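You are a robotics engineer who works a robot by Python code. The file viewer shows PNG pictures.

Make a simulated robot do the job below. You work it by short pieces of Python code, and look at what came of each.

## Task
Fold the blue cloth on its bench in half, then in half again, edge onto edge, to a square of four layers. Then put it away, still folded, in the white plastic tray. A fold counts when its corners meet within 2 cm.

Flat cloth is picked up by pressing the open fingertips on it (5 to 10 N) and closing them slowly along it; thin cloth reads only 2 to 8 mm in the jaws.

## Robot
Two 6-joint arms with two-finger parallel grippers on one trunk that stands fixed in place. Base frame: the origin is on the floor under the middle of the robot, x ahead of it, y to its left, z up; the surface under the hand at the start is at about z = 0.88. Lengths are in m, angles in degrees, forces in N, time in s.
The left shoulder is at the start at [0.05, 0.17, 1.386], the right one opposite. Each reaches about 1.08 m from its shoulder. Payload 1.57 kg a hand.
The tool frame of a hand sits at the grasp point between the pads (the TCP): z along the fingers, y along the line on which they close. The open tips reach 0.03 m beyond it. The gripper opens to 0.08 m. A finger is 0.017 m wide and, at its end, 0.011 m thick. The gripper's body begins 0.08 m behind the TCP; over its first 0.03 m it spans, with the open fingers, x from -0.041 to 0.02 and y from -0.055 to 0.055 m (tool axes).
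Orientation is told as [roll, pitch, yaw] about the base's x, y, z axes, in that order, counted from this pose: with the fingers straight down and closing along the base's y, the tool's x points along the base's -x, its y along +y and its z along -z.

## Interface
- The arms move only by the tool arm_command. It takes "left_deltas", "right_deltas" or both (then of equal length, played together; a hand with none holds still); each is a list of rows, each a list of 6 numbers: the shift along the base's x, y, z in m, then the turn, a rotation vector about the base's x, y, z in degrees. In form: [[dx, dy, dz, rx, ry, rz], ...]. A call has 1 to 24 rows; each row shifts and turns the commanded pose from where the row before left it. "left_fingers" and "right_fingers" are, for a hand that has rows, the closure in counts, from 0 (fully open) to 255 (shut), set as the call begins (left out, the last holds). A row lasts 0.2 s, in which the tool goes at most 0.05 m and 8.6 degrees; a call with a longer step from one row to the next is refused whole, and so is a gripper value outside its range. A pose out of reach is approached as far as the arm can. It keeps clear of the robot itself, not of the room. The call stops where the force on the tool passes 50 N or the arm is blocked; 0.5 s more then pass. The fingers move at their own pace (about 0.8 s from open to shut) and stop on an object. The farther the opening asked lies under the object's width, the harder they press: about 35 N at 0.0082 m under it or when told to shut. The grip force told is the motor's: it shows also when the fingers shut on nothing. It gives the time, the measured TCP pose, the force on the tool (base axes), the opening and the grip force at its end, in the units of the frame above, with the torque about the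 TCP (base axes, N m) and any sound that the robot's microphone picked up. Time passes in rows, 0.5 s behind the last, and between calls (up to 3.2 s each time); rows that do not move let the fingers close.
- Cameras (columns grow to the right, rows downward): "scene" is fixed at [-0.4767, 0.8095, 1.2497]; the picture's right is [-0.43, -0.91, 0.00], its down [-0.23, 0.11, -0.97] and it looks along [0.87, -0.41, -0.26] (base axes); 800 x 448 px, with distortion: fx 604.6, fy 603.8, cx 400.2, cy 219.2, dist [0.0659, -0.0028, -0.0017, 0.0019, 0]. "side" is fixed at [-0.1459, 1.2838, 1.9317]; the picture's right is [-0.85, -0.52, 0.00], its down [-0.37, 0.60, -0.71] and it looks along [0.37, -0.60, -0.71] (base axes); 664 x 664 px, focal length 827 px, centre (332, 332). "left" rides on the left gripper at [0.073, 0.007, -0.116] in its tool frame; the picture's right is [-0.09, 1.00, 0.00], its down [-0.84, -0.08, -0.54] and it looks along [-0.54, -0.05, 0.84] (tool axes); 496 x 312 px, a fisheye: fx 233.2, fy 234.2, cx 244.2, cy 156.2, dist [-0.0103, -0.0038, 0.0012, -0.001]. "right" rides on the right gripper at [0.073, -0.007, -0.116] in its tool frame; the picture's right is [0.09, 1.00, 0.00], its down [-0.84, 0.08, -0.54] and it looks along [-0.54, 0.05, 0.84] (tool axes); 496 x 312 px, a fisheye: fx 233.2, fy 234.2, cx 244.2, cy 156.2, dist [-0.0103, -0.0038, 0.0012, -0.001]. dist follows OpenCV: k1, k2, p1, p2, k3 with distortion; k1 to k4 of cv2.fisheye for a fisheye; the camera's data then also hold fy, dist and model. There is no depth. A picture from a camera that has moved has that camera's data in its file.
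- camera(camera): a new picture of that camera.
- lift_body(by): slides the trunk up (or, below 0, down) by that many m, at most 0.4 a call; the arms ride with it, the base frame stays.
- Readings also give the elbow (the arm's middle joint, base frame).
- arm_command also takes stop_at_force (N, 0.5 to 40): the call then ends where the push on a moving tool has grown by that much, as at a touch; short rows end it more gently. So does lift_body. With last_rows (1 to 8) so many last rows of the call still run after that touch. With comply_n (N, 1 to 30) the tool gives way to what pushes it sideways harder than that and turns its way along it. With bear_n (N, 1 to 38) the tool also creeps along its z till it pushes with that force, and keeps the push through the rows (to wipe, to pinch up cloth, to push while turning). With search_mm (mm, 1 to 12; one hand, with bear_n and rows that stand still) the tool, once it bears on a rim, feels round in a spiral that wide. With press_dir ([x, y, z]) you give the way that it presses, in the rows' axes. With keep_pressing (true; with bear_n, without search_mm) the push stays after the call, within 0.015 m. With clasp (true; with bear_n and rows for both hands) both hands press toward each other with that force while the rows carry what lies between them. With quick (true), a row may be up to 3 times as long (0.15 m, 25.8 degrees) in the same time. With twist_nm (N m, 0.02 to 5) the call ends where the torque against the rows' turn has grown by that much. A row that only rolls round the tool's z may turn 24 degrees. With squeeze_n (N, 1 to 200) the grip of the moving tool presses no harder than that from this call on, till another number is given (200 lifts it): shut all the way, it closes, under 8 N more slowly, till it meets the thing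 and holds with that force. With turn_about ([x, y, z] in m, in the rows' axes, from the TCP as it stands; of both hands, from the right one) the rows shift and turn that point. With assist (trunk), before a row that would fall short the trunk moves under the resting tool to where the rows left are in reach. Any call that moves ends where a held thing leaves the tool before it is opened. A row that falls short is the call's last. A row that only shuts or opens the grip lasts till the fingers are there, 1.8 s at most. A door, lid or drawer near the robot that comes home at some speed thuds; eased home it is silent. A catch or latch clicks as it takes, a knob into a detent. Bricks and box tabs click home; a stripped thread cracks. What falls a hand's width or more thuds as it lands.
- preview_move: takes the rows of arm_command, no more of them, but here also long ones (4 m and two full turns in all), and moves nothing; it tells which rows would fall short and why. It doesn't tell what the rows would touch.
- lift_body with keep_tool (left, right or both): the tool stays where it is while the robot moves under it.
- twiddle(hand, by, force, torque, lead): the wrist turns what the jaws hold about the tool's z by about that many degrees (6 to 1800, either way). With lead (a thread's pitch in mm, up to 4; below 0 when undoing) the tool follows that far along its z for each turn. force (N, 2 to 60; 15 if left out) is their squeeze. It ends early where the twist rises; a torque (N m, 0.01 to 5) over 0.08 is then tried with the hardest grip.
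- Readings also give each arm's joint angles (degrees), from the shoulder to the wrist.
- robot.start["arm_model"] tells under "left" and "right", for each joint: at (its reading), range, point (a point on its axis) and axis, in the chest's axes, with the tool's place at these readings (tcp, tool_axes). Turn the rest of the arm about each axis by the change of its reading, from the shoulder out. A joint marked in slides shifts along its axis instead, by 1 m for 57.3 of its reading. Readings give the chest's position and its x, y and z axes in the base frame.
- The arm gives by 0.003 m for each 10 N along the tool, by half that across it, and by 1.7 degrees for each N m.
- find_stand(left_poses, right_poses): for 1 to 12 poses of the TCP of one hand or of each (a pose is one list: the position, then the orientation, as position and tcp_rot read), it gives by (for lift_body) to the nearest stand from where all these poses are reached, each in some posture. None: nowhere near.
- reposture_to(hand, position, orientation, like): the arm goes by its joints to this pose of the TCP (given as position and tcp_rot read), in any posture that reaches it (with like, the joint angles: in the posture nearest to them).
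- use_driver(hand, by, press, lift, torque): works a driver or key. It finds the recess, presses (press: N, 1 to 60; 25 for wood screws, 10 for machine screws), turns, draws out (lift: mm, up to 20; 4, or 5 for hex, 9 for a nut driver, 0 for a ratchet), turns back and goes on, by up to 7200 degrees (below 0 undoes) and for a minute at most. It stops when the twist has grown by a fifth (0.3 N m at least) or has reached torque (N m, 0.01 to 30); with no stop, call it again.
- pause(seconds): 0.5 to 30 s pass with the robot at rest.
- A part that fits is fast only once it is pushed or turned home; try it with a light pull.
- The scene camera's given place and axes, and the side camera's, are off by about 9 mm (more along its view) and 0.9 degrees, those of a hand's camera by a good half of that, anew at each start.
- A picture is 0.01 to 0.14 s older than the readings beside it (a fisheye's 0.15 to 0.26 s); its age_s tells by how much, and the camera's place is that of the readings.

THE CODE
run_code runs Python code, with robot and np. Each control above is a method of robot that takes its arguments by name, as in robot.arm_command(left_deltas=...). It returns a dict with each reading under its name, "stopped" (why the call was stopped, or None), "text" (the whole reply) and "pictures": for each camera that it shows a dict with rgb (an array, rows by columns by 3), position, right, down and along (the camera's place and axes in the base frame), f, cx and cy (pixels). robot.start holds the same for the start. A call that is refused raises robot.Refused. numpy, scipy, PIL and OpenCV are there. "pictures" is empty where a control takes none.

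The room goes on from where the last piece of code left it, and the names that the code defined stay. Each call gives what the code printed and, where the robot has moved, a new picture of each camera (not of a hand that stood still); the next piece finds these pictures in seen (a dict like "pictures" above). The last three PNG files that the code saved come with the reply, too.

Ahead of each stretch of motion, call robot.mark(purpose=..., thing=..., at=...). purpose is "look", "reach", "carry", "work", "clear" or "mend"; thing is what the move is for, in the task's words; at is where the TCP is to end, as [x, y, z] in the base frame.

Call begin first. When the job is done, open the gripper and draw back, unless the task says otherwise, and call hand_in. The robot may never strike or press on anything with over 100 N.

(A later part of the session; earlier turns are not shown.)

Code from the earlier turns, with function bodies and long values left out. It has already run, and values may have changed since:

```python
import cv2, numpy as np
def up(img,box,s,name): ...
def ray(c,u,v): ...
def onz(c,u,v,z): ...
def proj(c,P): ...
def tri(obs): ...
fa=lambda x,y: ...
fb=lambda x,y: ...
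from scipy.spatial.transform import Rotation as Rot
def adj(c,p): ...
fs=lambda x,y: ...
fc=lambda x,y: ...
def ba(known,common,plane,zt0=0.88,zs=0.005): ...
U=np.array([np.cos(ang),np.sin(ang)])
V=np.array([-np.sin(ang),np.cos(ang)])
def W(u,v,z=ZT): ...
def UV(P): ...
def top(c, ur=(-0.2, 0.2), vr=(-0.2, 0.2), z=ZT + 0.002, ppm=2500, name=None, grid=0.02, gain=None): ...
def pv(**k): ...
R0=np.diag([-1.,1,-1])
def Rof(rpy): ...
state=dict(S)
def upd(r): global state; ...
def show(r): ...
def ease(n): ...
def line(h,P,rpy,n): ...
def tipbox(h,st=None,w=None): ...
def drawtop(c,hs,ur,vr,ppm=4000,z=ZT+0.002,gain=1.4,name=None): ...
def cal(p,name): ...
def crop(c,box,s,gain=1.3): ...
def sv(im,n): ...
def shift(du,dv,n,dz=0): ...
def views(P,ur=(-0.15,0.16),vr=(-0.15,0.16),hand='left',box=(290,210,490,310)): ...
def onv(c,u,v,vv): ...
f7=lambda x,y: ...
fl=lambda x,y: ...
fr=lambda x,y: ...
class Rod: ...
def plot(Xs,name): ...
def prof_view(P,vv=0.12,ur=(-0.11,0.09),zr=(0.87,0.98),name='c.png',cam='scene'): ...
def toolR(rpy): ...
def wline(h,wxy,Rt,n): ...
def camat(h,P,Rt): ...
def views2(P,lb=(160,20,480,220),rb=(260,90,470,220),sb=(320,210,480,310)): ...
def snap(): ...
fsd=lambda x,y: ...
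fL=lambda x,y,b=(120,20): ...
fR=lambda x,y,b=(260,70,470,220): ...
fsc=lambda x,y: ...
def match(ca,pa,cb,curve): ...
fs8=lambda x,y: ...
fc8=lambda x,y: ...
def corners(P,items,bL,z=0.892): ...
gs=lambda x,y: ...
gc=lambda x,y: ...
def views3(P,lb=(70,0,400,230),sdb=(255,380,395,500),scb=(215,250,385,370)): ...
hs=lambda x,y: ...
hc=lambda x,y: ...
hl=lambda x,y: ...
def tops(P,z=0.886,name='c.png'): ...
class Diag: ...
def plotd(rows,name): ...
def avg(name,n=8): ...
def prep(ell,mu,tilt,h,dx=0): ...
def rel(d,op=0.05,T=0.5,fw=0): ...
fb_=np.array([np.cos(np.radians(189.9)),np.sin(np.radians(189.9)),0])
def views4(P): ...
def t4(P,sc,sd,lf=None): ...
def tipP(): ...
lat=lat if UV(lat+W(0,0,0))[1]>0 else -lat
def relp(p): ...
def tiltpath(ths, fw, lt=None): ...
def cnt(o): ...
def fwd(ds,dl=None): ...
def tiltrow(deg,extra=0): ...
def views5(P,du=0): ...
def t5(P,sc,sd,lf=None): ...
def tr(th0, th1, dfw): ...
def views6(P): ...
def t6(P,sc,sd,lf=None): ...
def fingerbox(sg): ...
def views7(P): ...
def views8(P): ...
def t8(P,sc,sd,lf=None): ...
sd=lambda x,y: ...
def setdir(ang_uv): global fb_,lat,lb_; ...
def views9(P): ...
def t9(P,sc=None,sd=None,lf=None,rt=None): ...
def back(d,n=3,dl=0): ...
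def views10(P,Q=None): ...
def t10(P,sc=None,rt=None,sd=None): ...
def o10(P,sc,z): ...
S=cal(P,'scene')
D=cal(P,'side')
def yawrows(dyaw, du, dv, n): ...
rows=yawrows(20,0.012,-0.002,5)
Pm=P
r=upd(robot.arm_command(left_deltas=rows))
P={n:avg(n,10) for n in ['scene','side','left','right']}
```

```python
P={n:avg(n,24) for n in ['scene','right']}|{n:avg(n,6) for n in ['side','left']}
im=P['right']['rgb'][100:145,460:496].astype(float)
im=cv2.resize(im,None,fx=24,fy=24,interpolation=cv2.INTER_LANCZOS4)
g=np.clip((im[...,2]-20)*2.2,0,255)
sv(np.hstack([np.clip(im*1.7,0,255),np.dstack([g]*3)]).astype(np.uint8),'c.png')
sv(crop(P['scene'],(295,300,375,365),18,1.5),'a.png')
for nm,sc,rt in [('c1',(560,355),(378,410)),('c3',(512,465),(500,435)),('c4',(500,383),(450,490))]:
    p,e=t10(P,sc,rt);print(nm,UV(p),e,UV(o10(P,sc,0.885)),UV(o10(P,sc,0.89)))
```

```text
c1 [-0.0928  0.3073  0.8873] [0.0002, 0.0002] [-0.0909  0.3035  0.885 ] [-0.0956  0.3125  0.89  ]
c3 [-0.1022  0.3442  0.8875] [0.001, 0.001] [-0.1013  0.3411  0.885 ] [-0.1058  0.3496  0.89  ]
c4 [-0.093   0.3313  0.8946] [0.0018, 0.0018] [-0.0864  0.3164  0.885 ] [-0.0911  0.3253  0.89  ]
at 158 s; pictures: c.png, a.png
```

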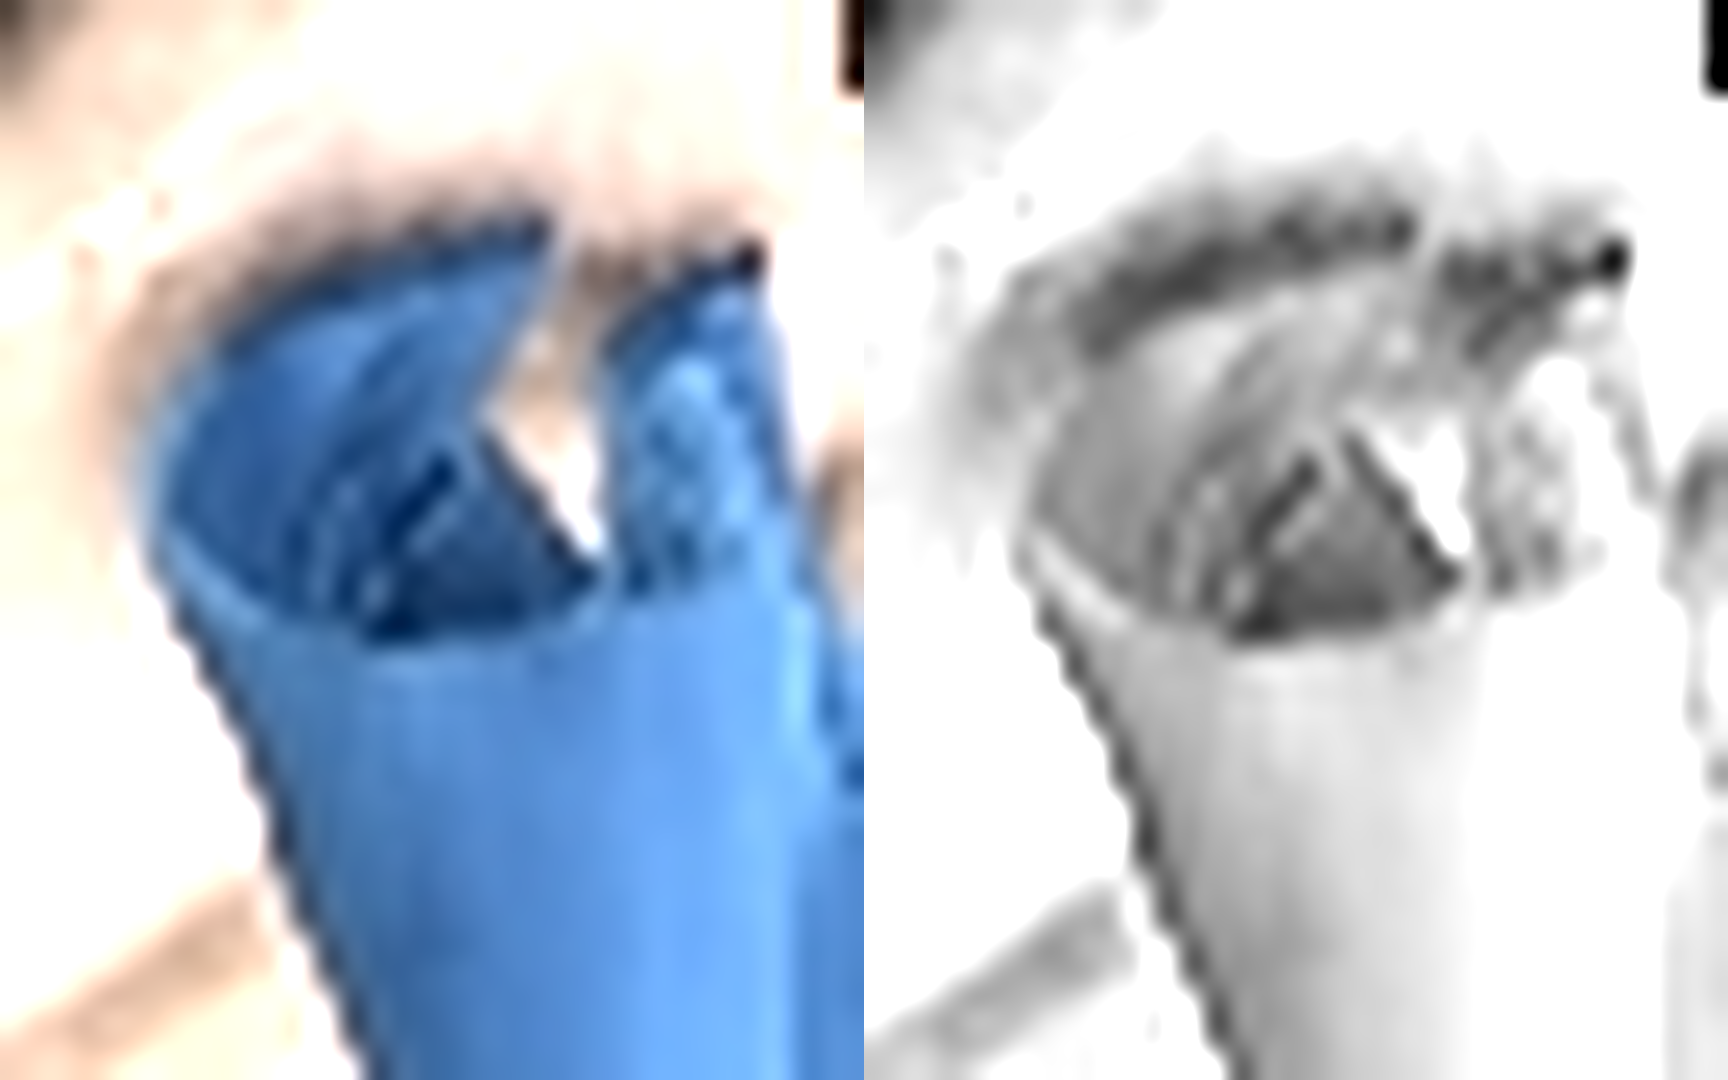

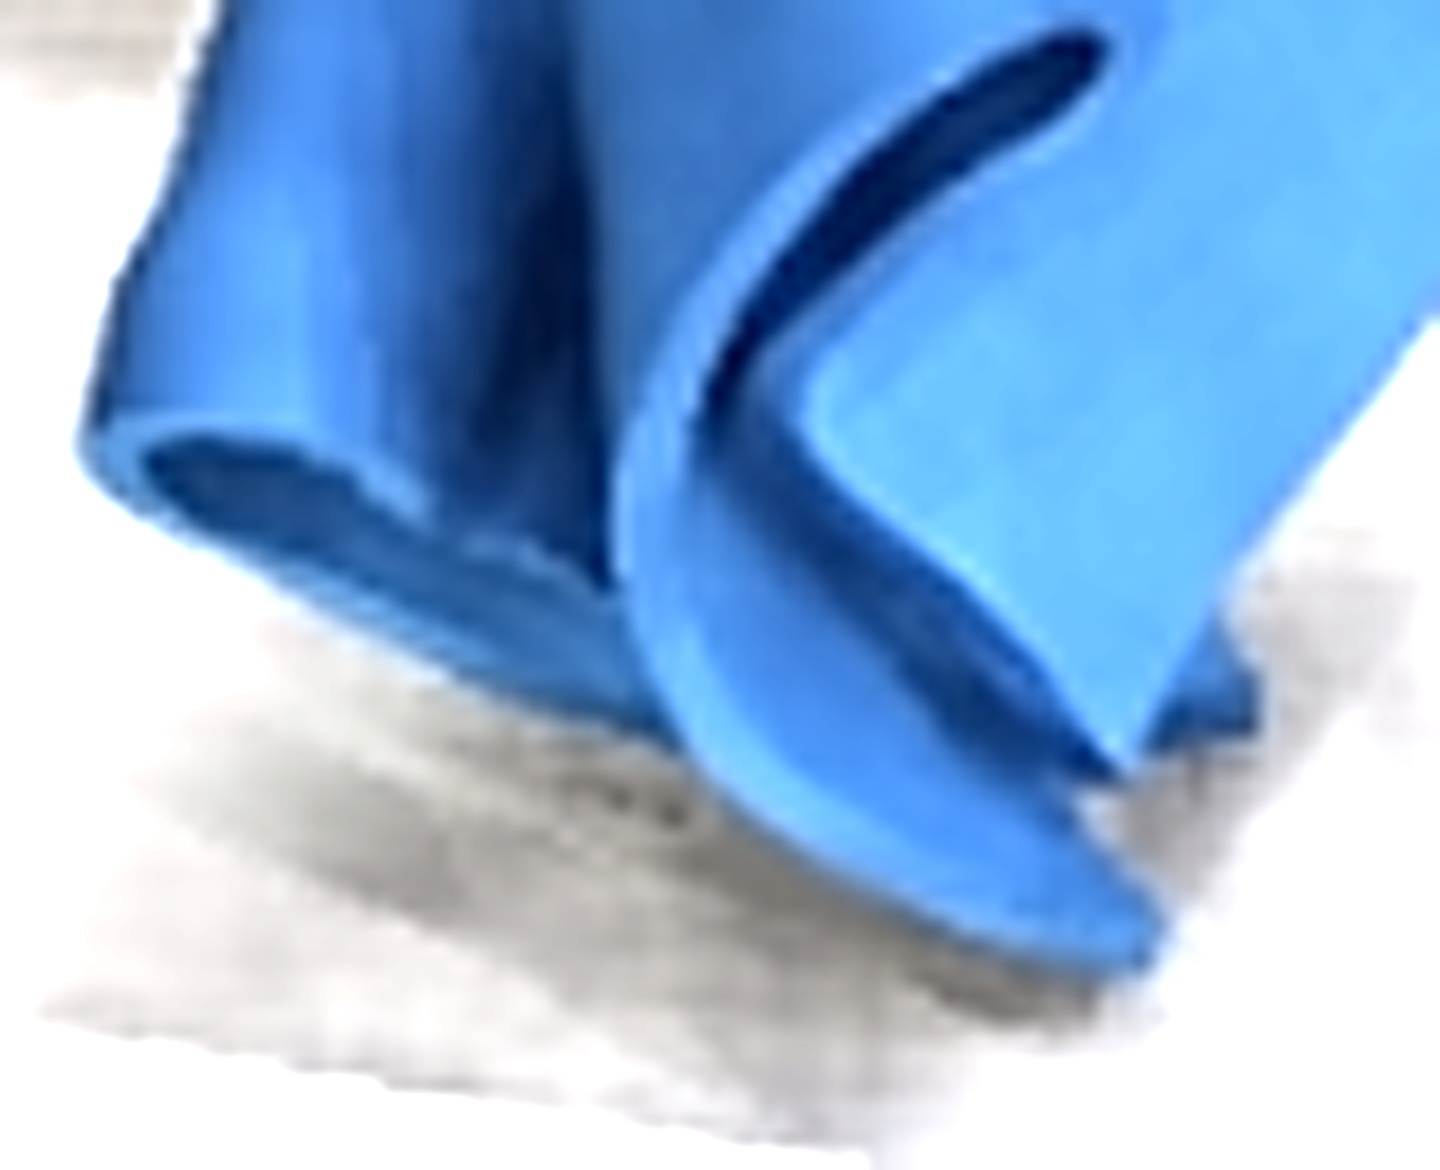

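```python
def tiprows(Rt,du,dv,n,s=None):
    """wrist stays level; tool turns to Rt (counted from fingers-down) while the fingertips move (du,dv)"""
    p0=np.array(state['left_position']);r0=Rof(state['left_tcp_rot'])
    z0=(r0.as_matrix()@R0)[:,2];w0=p0-0.22*z0;t0=p0+0.03*z0
    rv=(Rt*r0.inv()).as_rotvec();s=ease(n) if s is None else s;Pp=[]
    for k in s:
        z=((Rot.from_rotvec(rv*k)*r0).as_matrix()@R0)[:,2]
        t=np.array([*(t0[:2]+(du*U+dv*V)*k),w0[2]+0.25*z[2]]);Pp.append(t-0.03*z)
    return [list(map(float,[*(Pp[i+1]-Pp[i]),*np.degrees(rv*(s[i+1]-s[i]))])) for i in range(len(s)-1)],Pp[-1],t
setdir(170)
Rc=Rof(state['left_tcp_rot'])
for sg in (1,-1):
    Rt=Rot.from_rotvec(fb_*np.radians(32*sg))*Rc
    z=(Rt.as_matrix()@R0)[:,2];print(sg,z@fb_,z@lat,z[2])
```

```text
1 0.20606055449370841 -0.5738002978802256 -0.7926488920286903
-1 0.20606055449370847 0.4608906103513494 -0.8632026952991438
at 158 s; pictures: none, as the robot has not moved
```

```python
Rt=Rot.from_rotvec(fb_*np.radians(-32))*Rc
rows,pe,te=tiprows(Rt,-0.005,-0.04,8)
pv=robot.preview_move(left_deltas=rows)['text'];print(pv,UV(te))
if 'every row' in pv:
    Pm=P
    r=upd(robot.arm_command(left_deltas=rows));show(r);print(UV(tipP()))
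    P={n:avg(n,10) for n in ['scene','side','left','right']}
    views9(P)
```

```text
every row is in reach [-0.0648  0.2764  1.026 ]
stopped: None t 160.1 chest z 1.242
left uvz [-0.0622  0.2624  1.0531] rot [-2.7, 30.6, -39.9] F [-0.6, -0.3, 0.0] T [-0.1, 0.06, -0.06] open 0.0086 gf 20.7 q [43.4, 0.0, 0.3, 1.0, -30.0, -96.0, -84.2]
right uvz [-0.1574 -0.1994  1.0626] rot [-0.1, -35.3, 41.8] F [0.1, 0.3, 0.3] T [-0.02, 0.03, 0.0] open 0.0801 gf 0.0 q [-29.6, 0.0, 0.2, 0.3, 8.4, -55.6, -14.8]
[-0.0659  0.2773  1.0273]
at 161 s; pictures: scene, left, side, b.png, a.png, c.png
```

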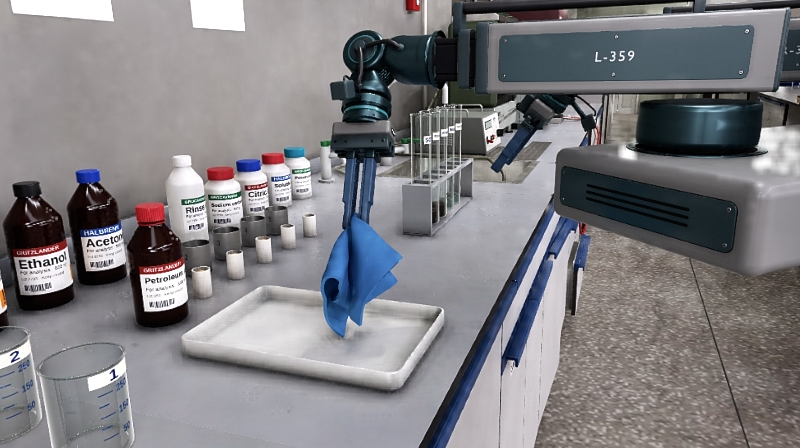

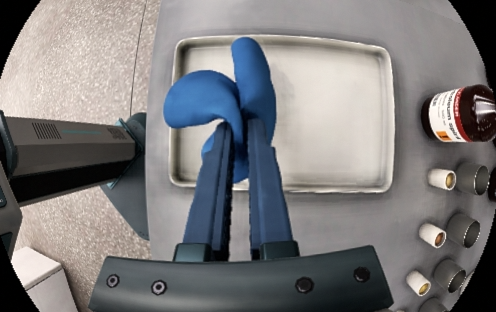

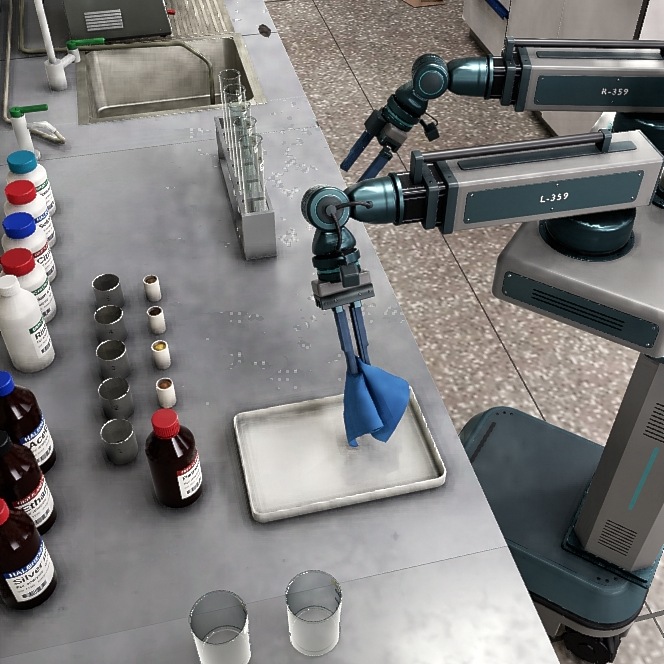

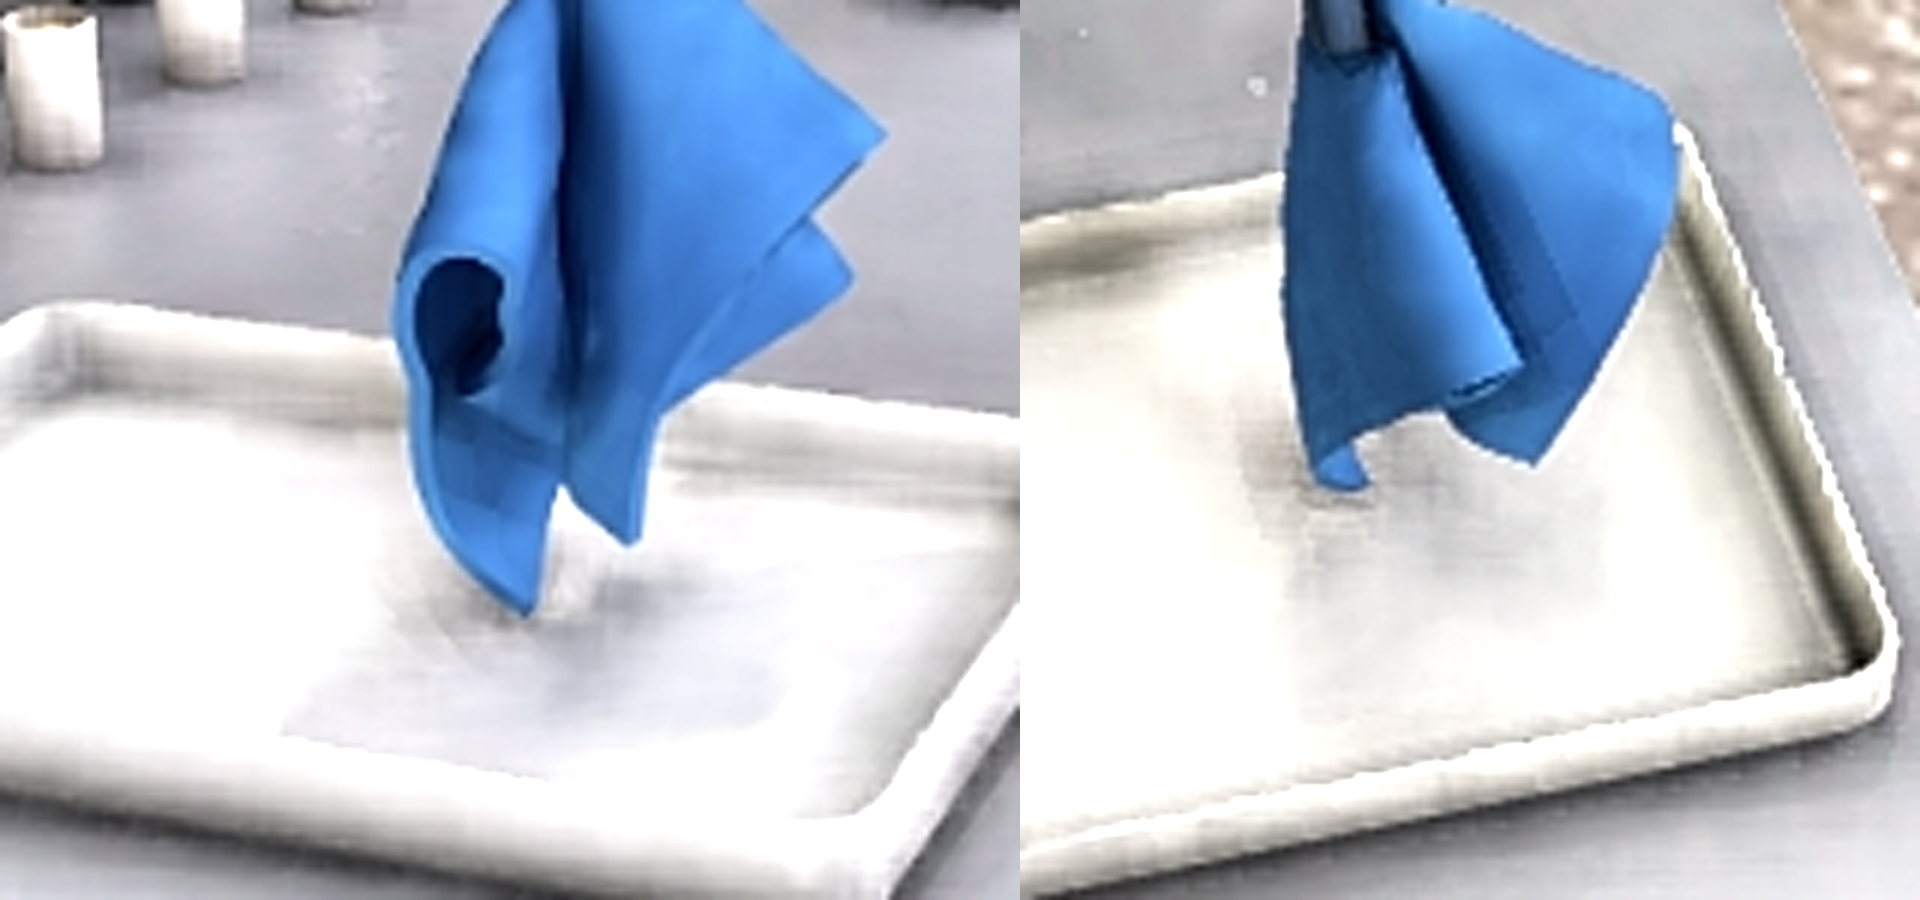

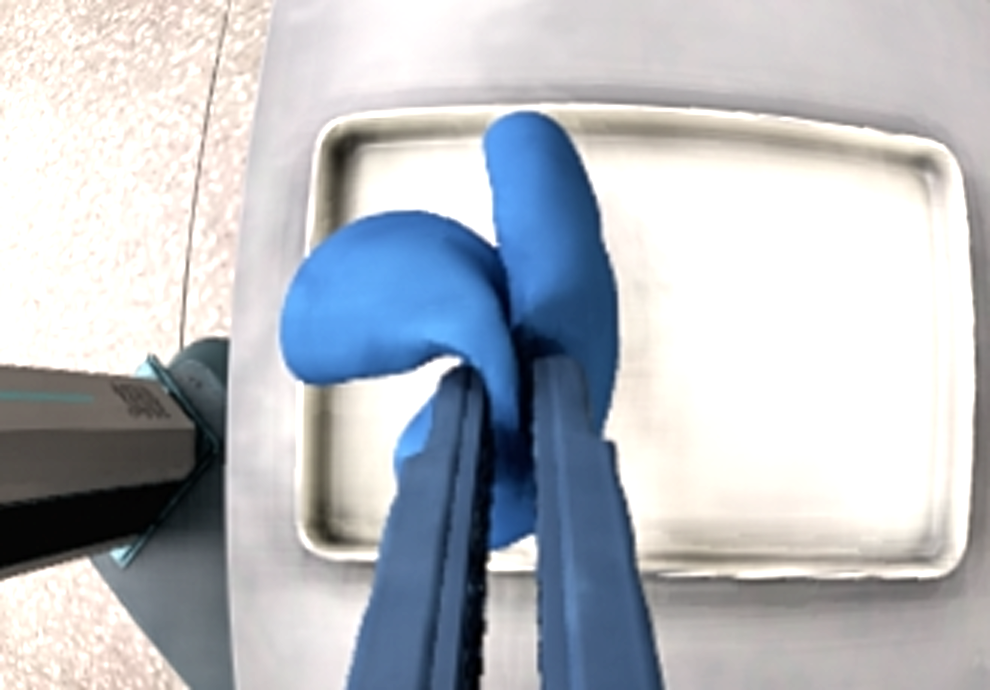

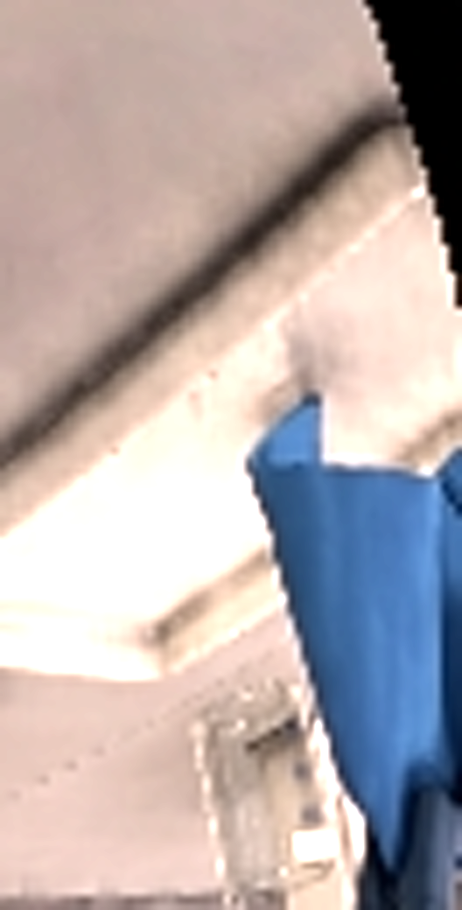

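```python
for nm,sc,sd,rt in [('c1',(530,612),(1368,487),(315,395)),('c3',(630,545),(1533,465),None),('m34',(885,133),(1672,125),None),('m12',(480,255),(1520,365),None)]:
    p,e=t9(P,sc=sc,sd=sd,rt=rt);print(nm,UV(p),relp(p),e)
P={n:avg(n,20) for n in ['scene','side']}|{n:avg(n,6) for n in ['right','left']}
sv(crop(P['scene'],(305,205,415,345),9,1.5),'a.png');sv(crop(P['side'],(330,350,420,455),12,1.6),'b.png')
```

```text
c1 [-0.0625  0.3113  0.8868] [ 0.0025  0.0341 -0.1405] [0.0008, 0.0004, 0.0011]
c3 [-0.1008  0.3354  0.919 ] [ 0.0445  0.0511 -0.1083] [0.0007, 0.0007]
m34 [-0.1422  0.297   1.0027] [ 0.0785  0.0061 -0.0246] [0.0027, 0.0027]
m12 [-0.0859  0.364   0.9938] [ 0.0348  0.0819 -0.0335] [0.0017, 0.0017]
at 161 s; pictures: a.png, b.png
```

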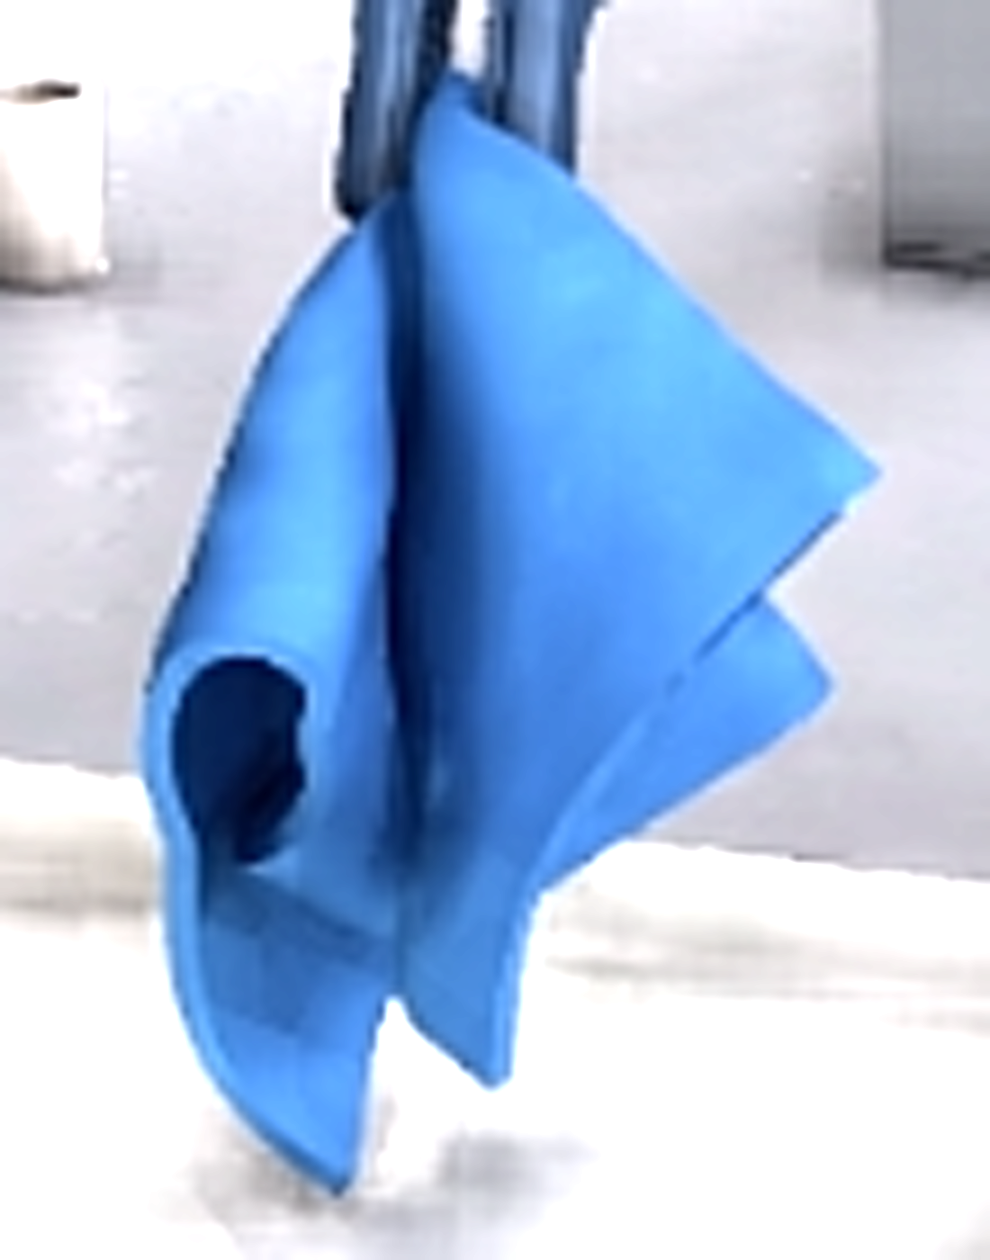

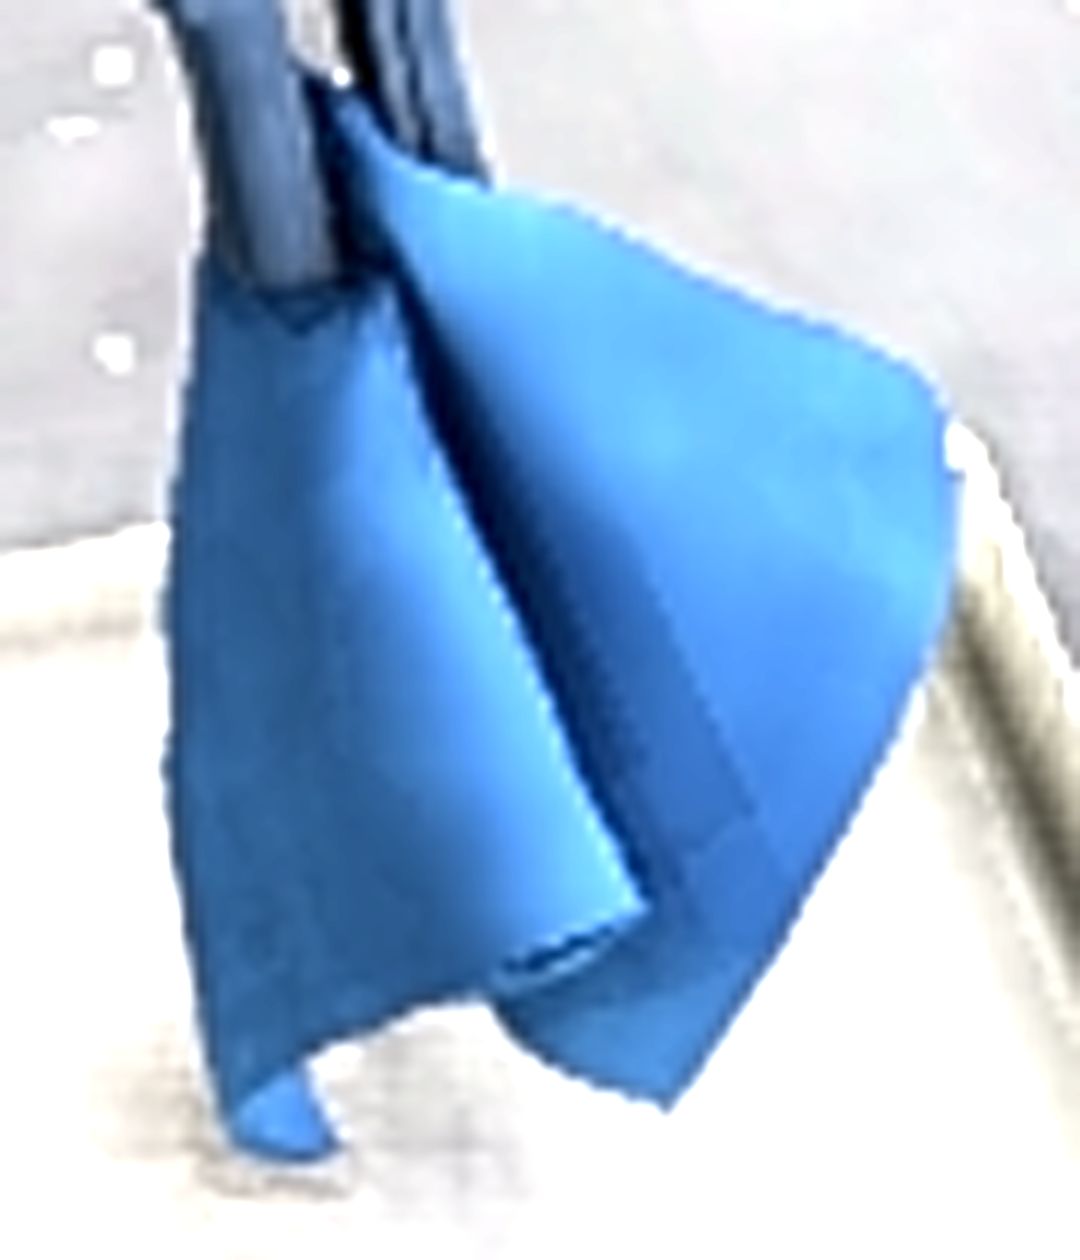

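```python
r=upd(robot.arm_command(left_deltas=shift(-0.012,0.036,4)))
r=upd(robot.lift_body(by=-0.013))
r=upd(robot.arm_command(left_deltas=back(0.018,3,-0.004)))
r=upd(robot.lift_body(by=-0.013))
r=upd(robot.arm_command(left_deltas=back(0.018,3,-0.008)));show(r);print(UV(tipP()))
P={n:avg(n,12) for n in ['scene','side','left','right']}
def views11(P):
    sv(crop(P['scene'],(275,235,405,375),8,1.5),'a.png')
    sv(np.hstack([crop(P['side'],(305,370,425,500),7,1.4),cv2.resize(crop(P['left'],(130,0,380,200),4,1.4),(1137,910))]),'b.png')
    sv(crop(P['right'],(450,90,496,165),14,1.6),'c.png')
def t11(P,sc=None,sd=None,rt=None,lf=None):
    obs=[]
    if sc: obs.append((cal(P,'scene'),275+sc[0]/8-0.44,235+sc[1]/8-0.44))
    if sd: obs.append((cal(P,'side'),305+sd[0]/7-0.43,370+sd[1]/7-0.43))
    if rt: obs.append((P['right'],450+rt[0]/14-0.46,90+rt[1]/14-0.46))
    if lf: obs.append((P['left'],130+(lf[0]-840)/4.55-0.4,lf[1]/4.55-0.4))
    return tri(obs)
def o11(P,sc,z): return onz(cal(P,'scene'),275+sc[0]/8-0.44,235+sc[1]/8-0.44,z)
views11(P)
```

```text
stopped: None t 165.7 chest z 1.2173
left uvz [-0.0402  0.279   1.0271] rot [-2.7, 30.4, -40.0] F [0.4, -0.7, 0.1] T [-0.1, 0.05, -0.05] open 0.0086 gf 20.5 q [45.6, 0.0, 1.1, 1.6, -30.1, -94.9, -86.0]
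right uvz [-0.1567 -0.1991  1.0374] rot [-0.1, -35.2, 41.8] F [-0.4, -0.3, -0.8] T [0.02, -0.01, -0.01] open 0.0801 gf 0.1 q [-29.6, 0.0, 0.3, 0.3, 8.4, -55.7, -14.7]
[-0.0438  0.2937  1.0013]
at 166 s; pictures: scene, right, left, side, a.png, b.png, c.png
```

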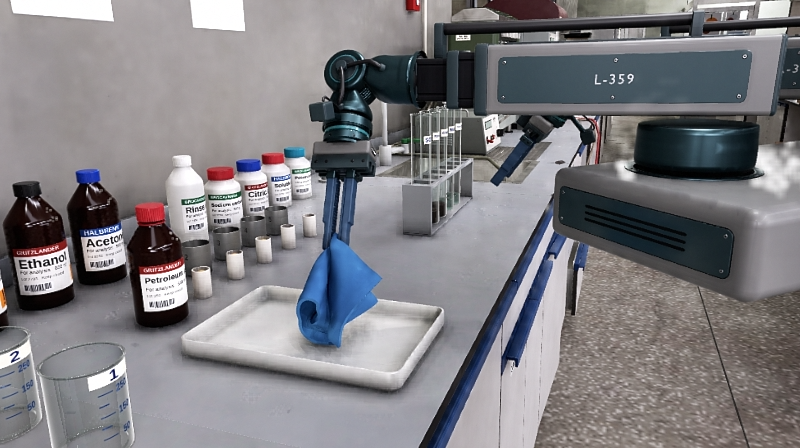

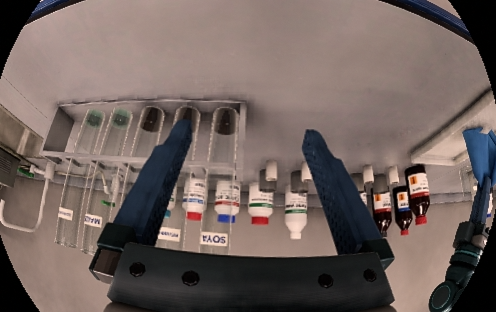

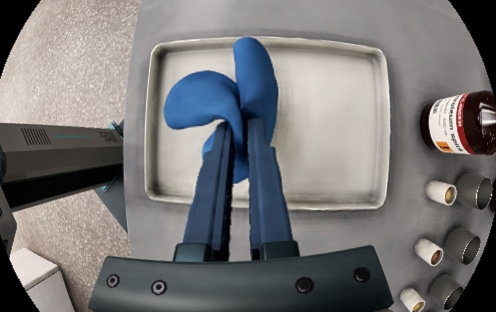

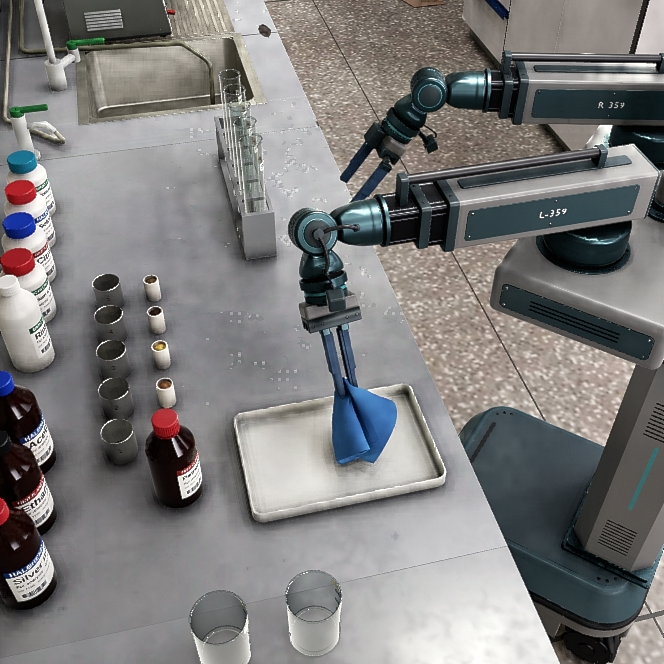

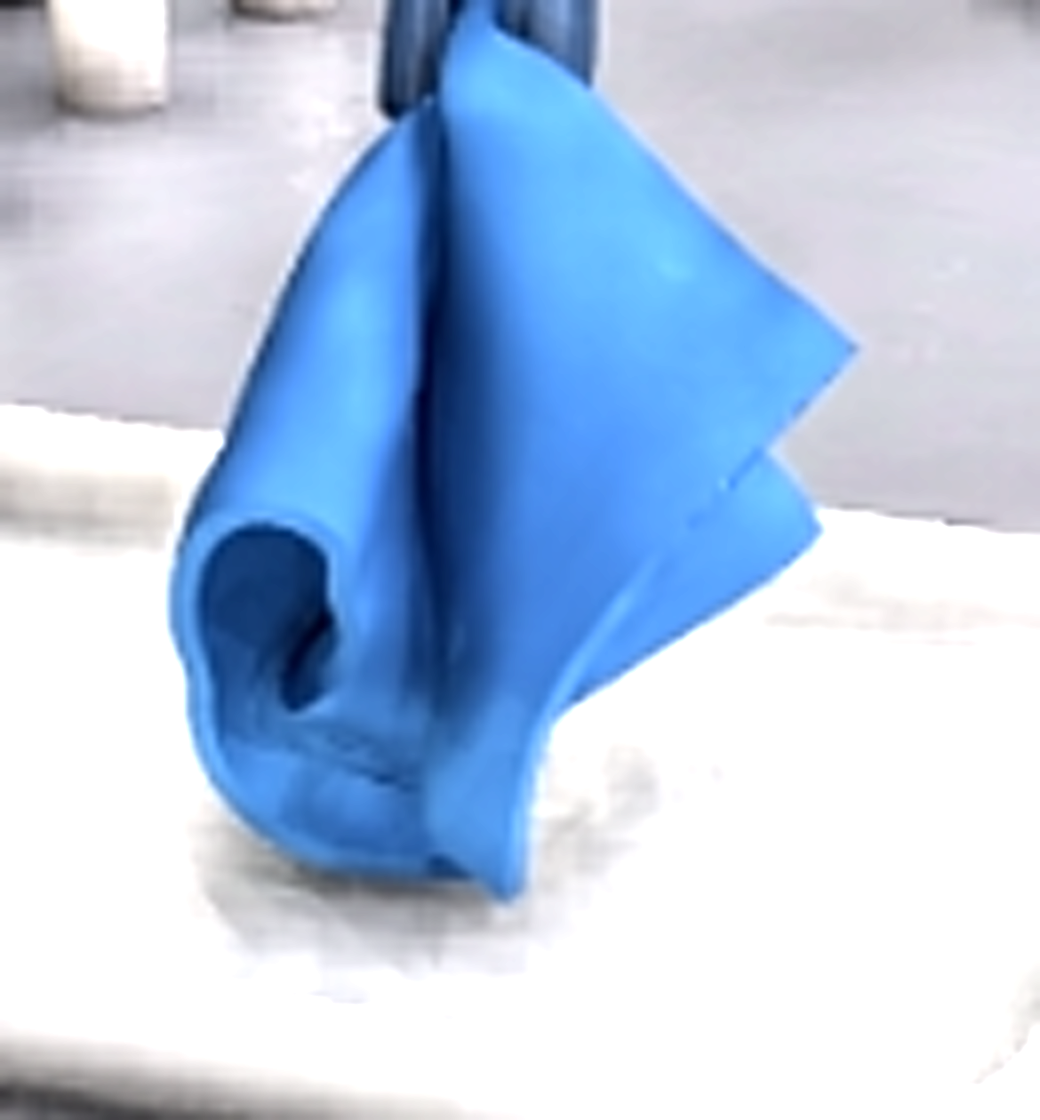

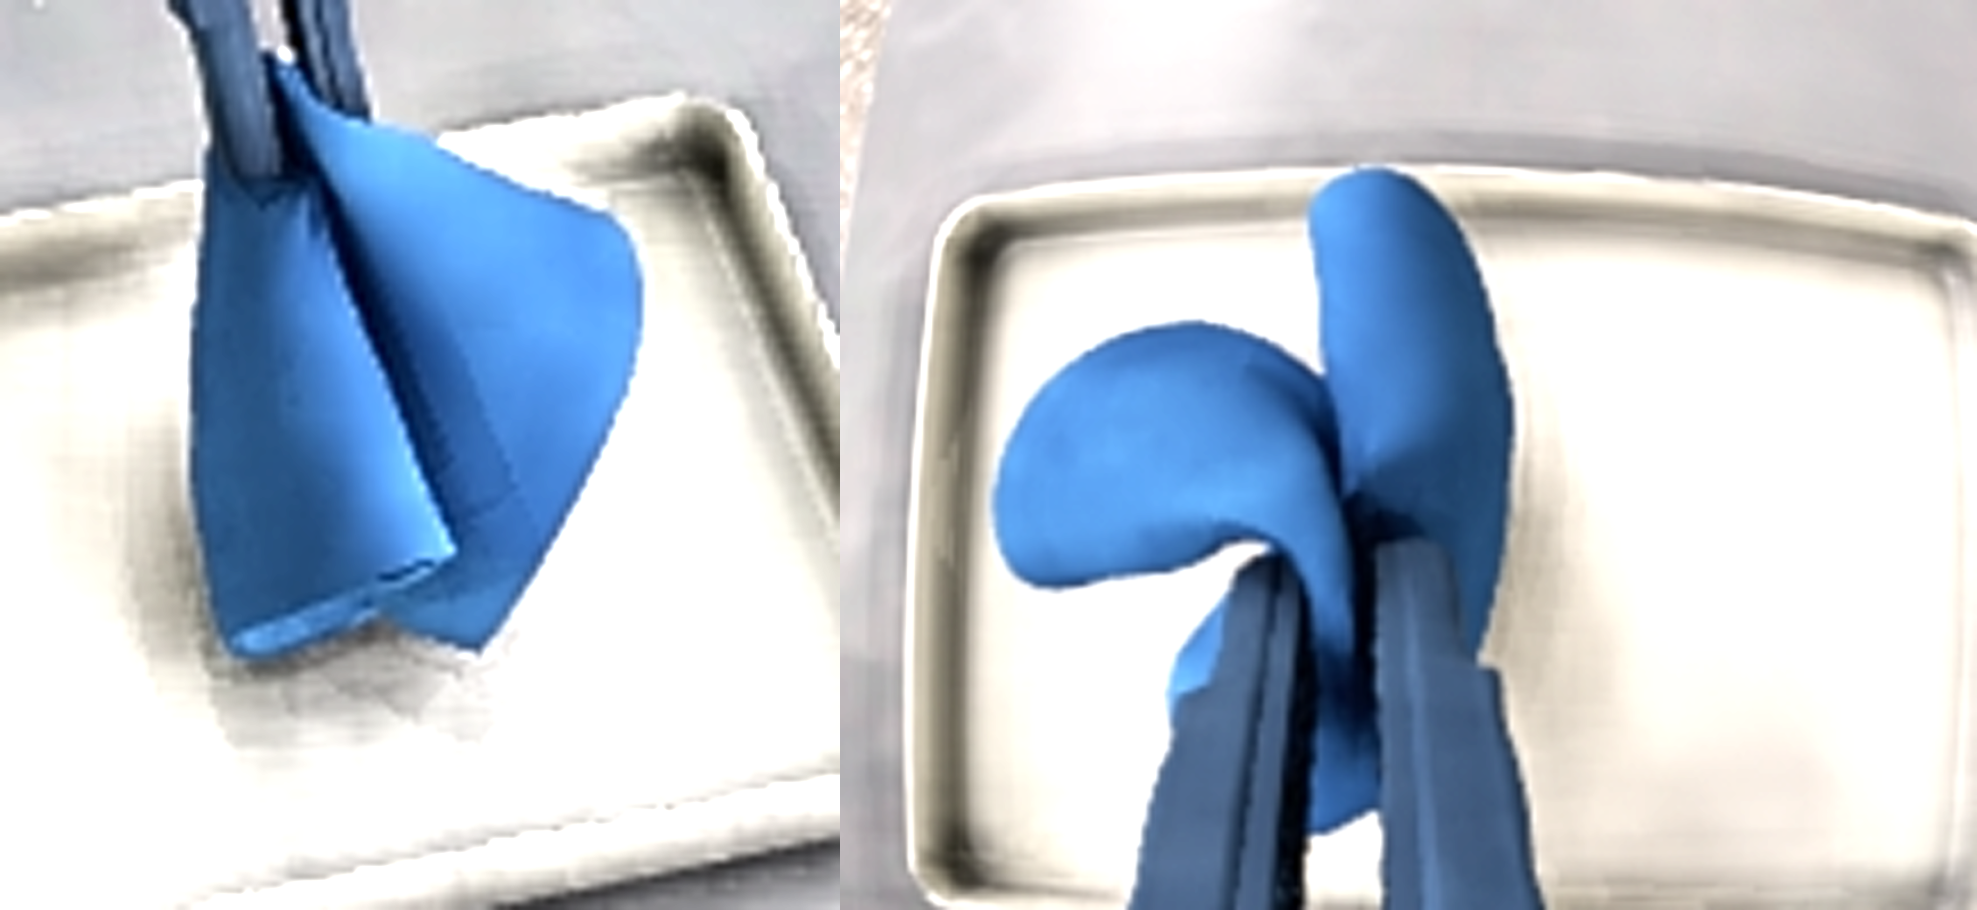

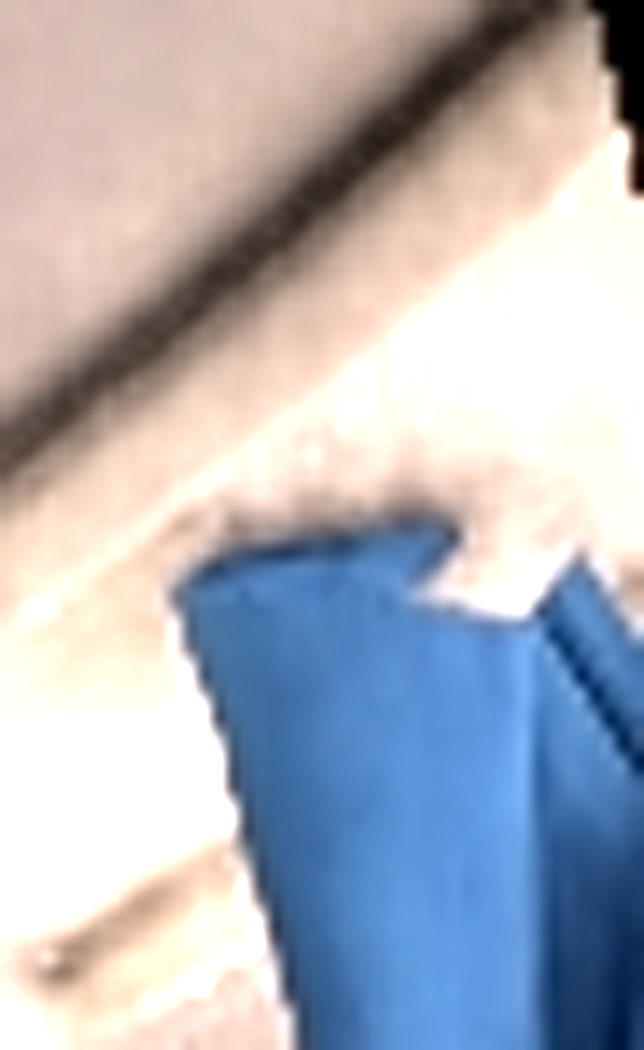

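```python
p,e=t11(P,sc=(510,902),sd=(480,653),rt=(582,552));print('c3',UV(p),relp(p),e)
for z in (0.886,0.888):
    p=onz(P['right'],450+460/14-0.46,90+527/14-0.46,z);print('c1',UV(p),relp(p))
p,e=t11(P,sc=(490,872),rt=(460,527));print('c1?',UV(p),relp(p),e)
for sc in [(300,865),(400,875),(460,875)]:print(UV(o11(P,sc,0.885)))
```

```text
c3 [-0.079   0.3524  0.8932] [ 0.0448  0.0517 -0.1081] [0.0005, 0.0006, 0.001]
c1 [-0.0664  0.3281  0.886 ] [ 0.0282  0.0299 -0.1153]
c1 [-0.0685  0.3229  0.888 ] [ 0.0294  0.0244 -0.1133]
c1? [-0.064   0.332   0.8854] [ 0.0265  0.0341 -0.1159] [0.0012, 0.0012]
[-0.0316  0.3394  0.885 ]
[-0.0488  0.3363  0.885 ]
[-0.0579  0.3326  0.885 ]
at 166 s; pictures: none, as the robot has not moved
```

```python
r=upd(robot.lift_body(by=-0.008))
r=upd(robot.arm_command(left_deltas=back(0.013,4,-0.014)));show(r);print(UV(tipP()))
P={n:avg(n,12) for n in ['scene','side','left','right']}
views11(P)
```

```text
stopped: None t 168.2 chest z 1.2103
left uvz [-0.0314  0.2641  1.0191] rot [-2.7, 30.4, -40.0] F [0.2, -0.2, -0.3] T [-0.09, 0.05, -0.06] open 0.0086 gf 20.2 q [43.5, 0.0, 1.3, 1.9, -29.9, -95.9, -84.2]
right uvz [-0.1565 -0.2014  1.0299] rot [-0.1, -35.2, 41.8] F [0.0, 0.5, -0.1] T [0.05, 0.02, 0.01] open 0.0801 gf 0.0 q [-29.5, 0.0, 0.3, 0.3, 8.4, -55.7, -14.8]
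[-0.035   0.2789  0.9933]
at 168 s; pictures: scene, right, left, side, a.png, b.png, c.png
```

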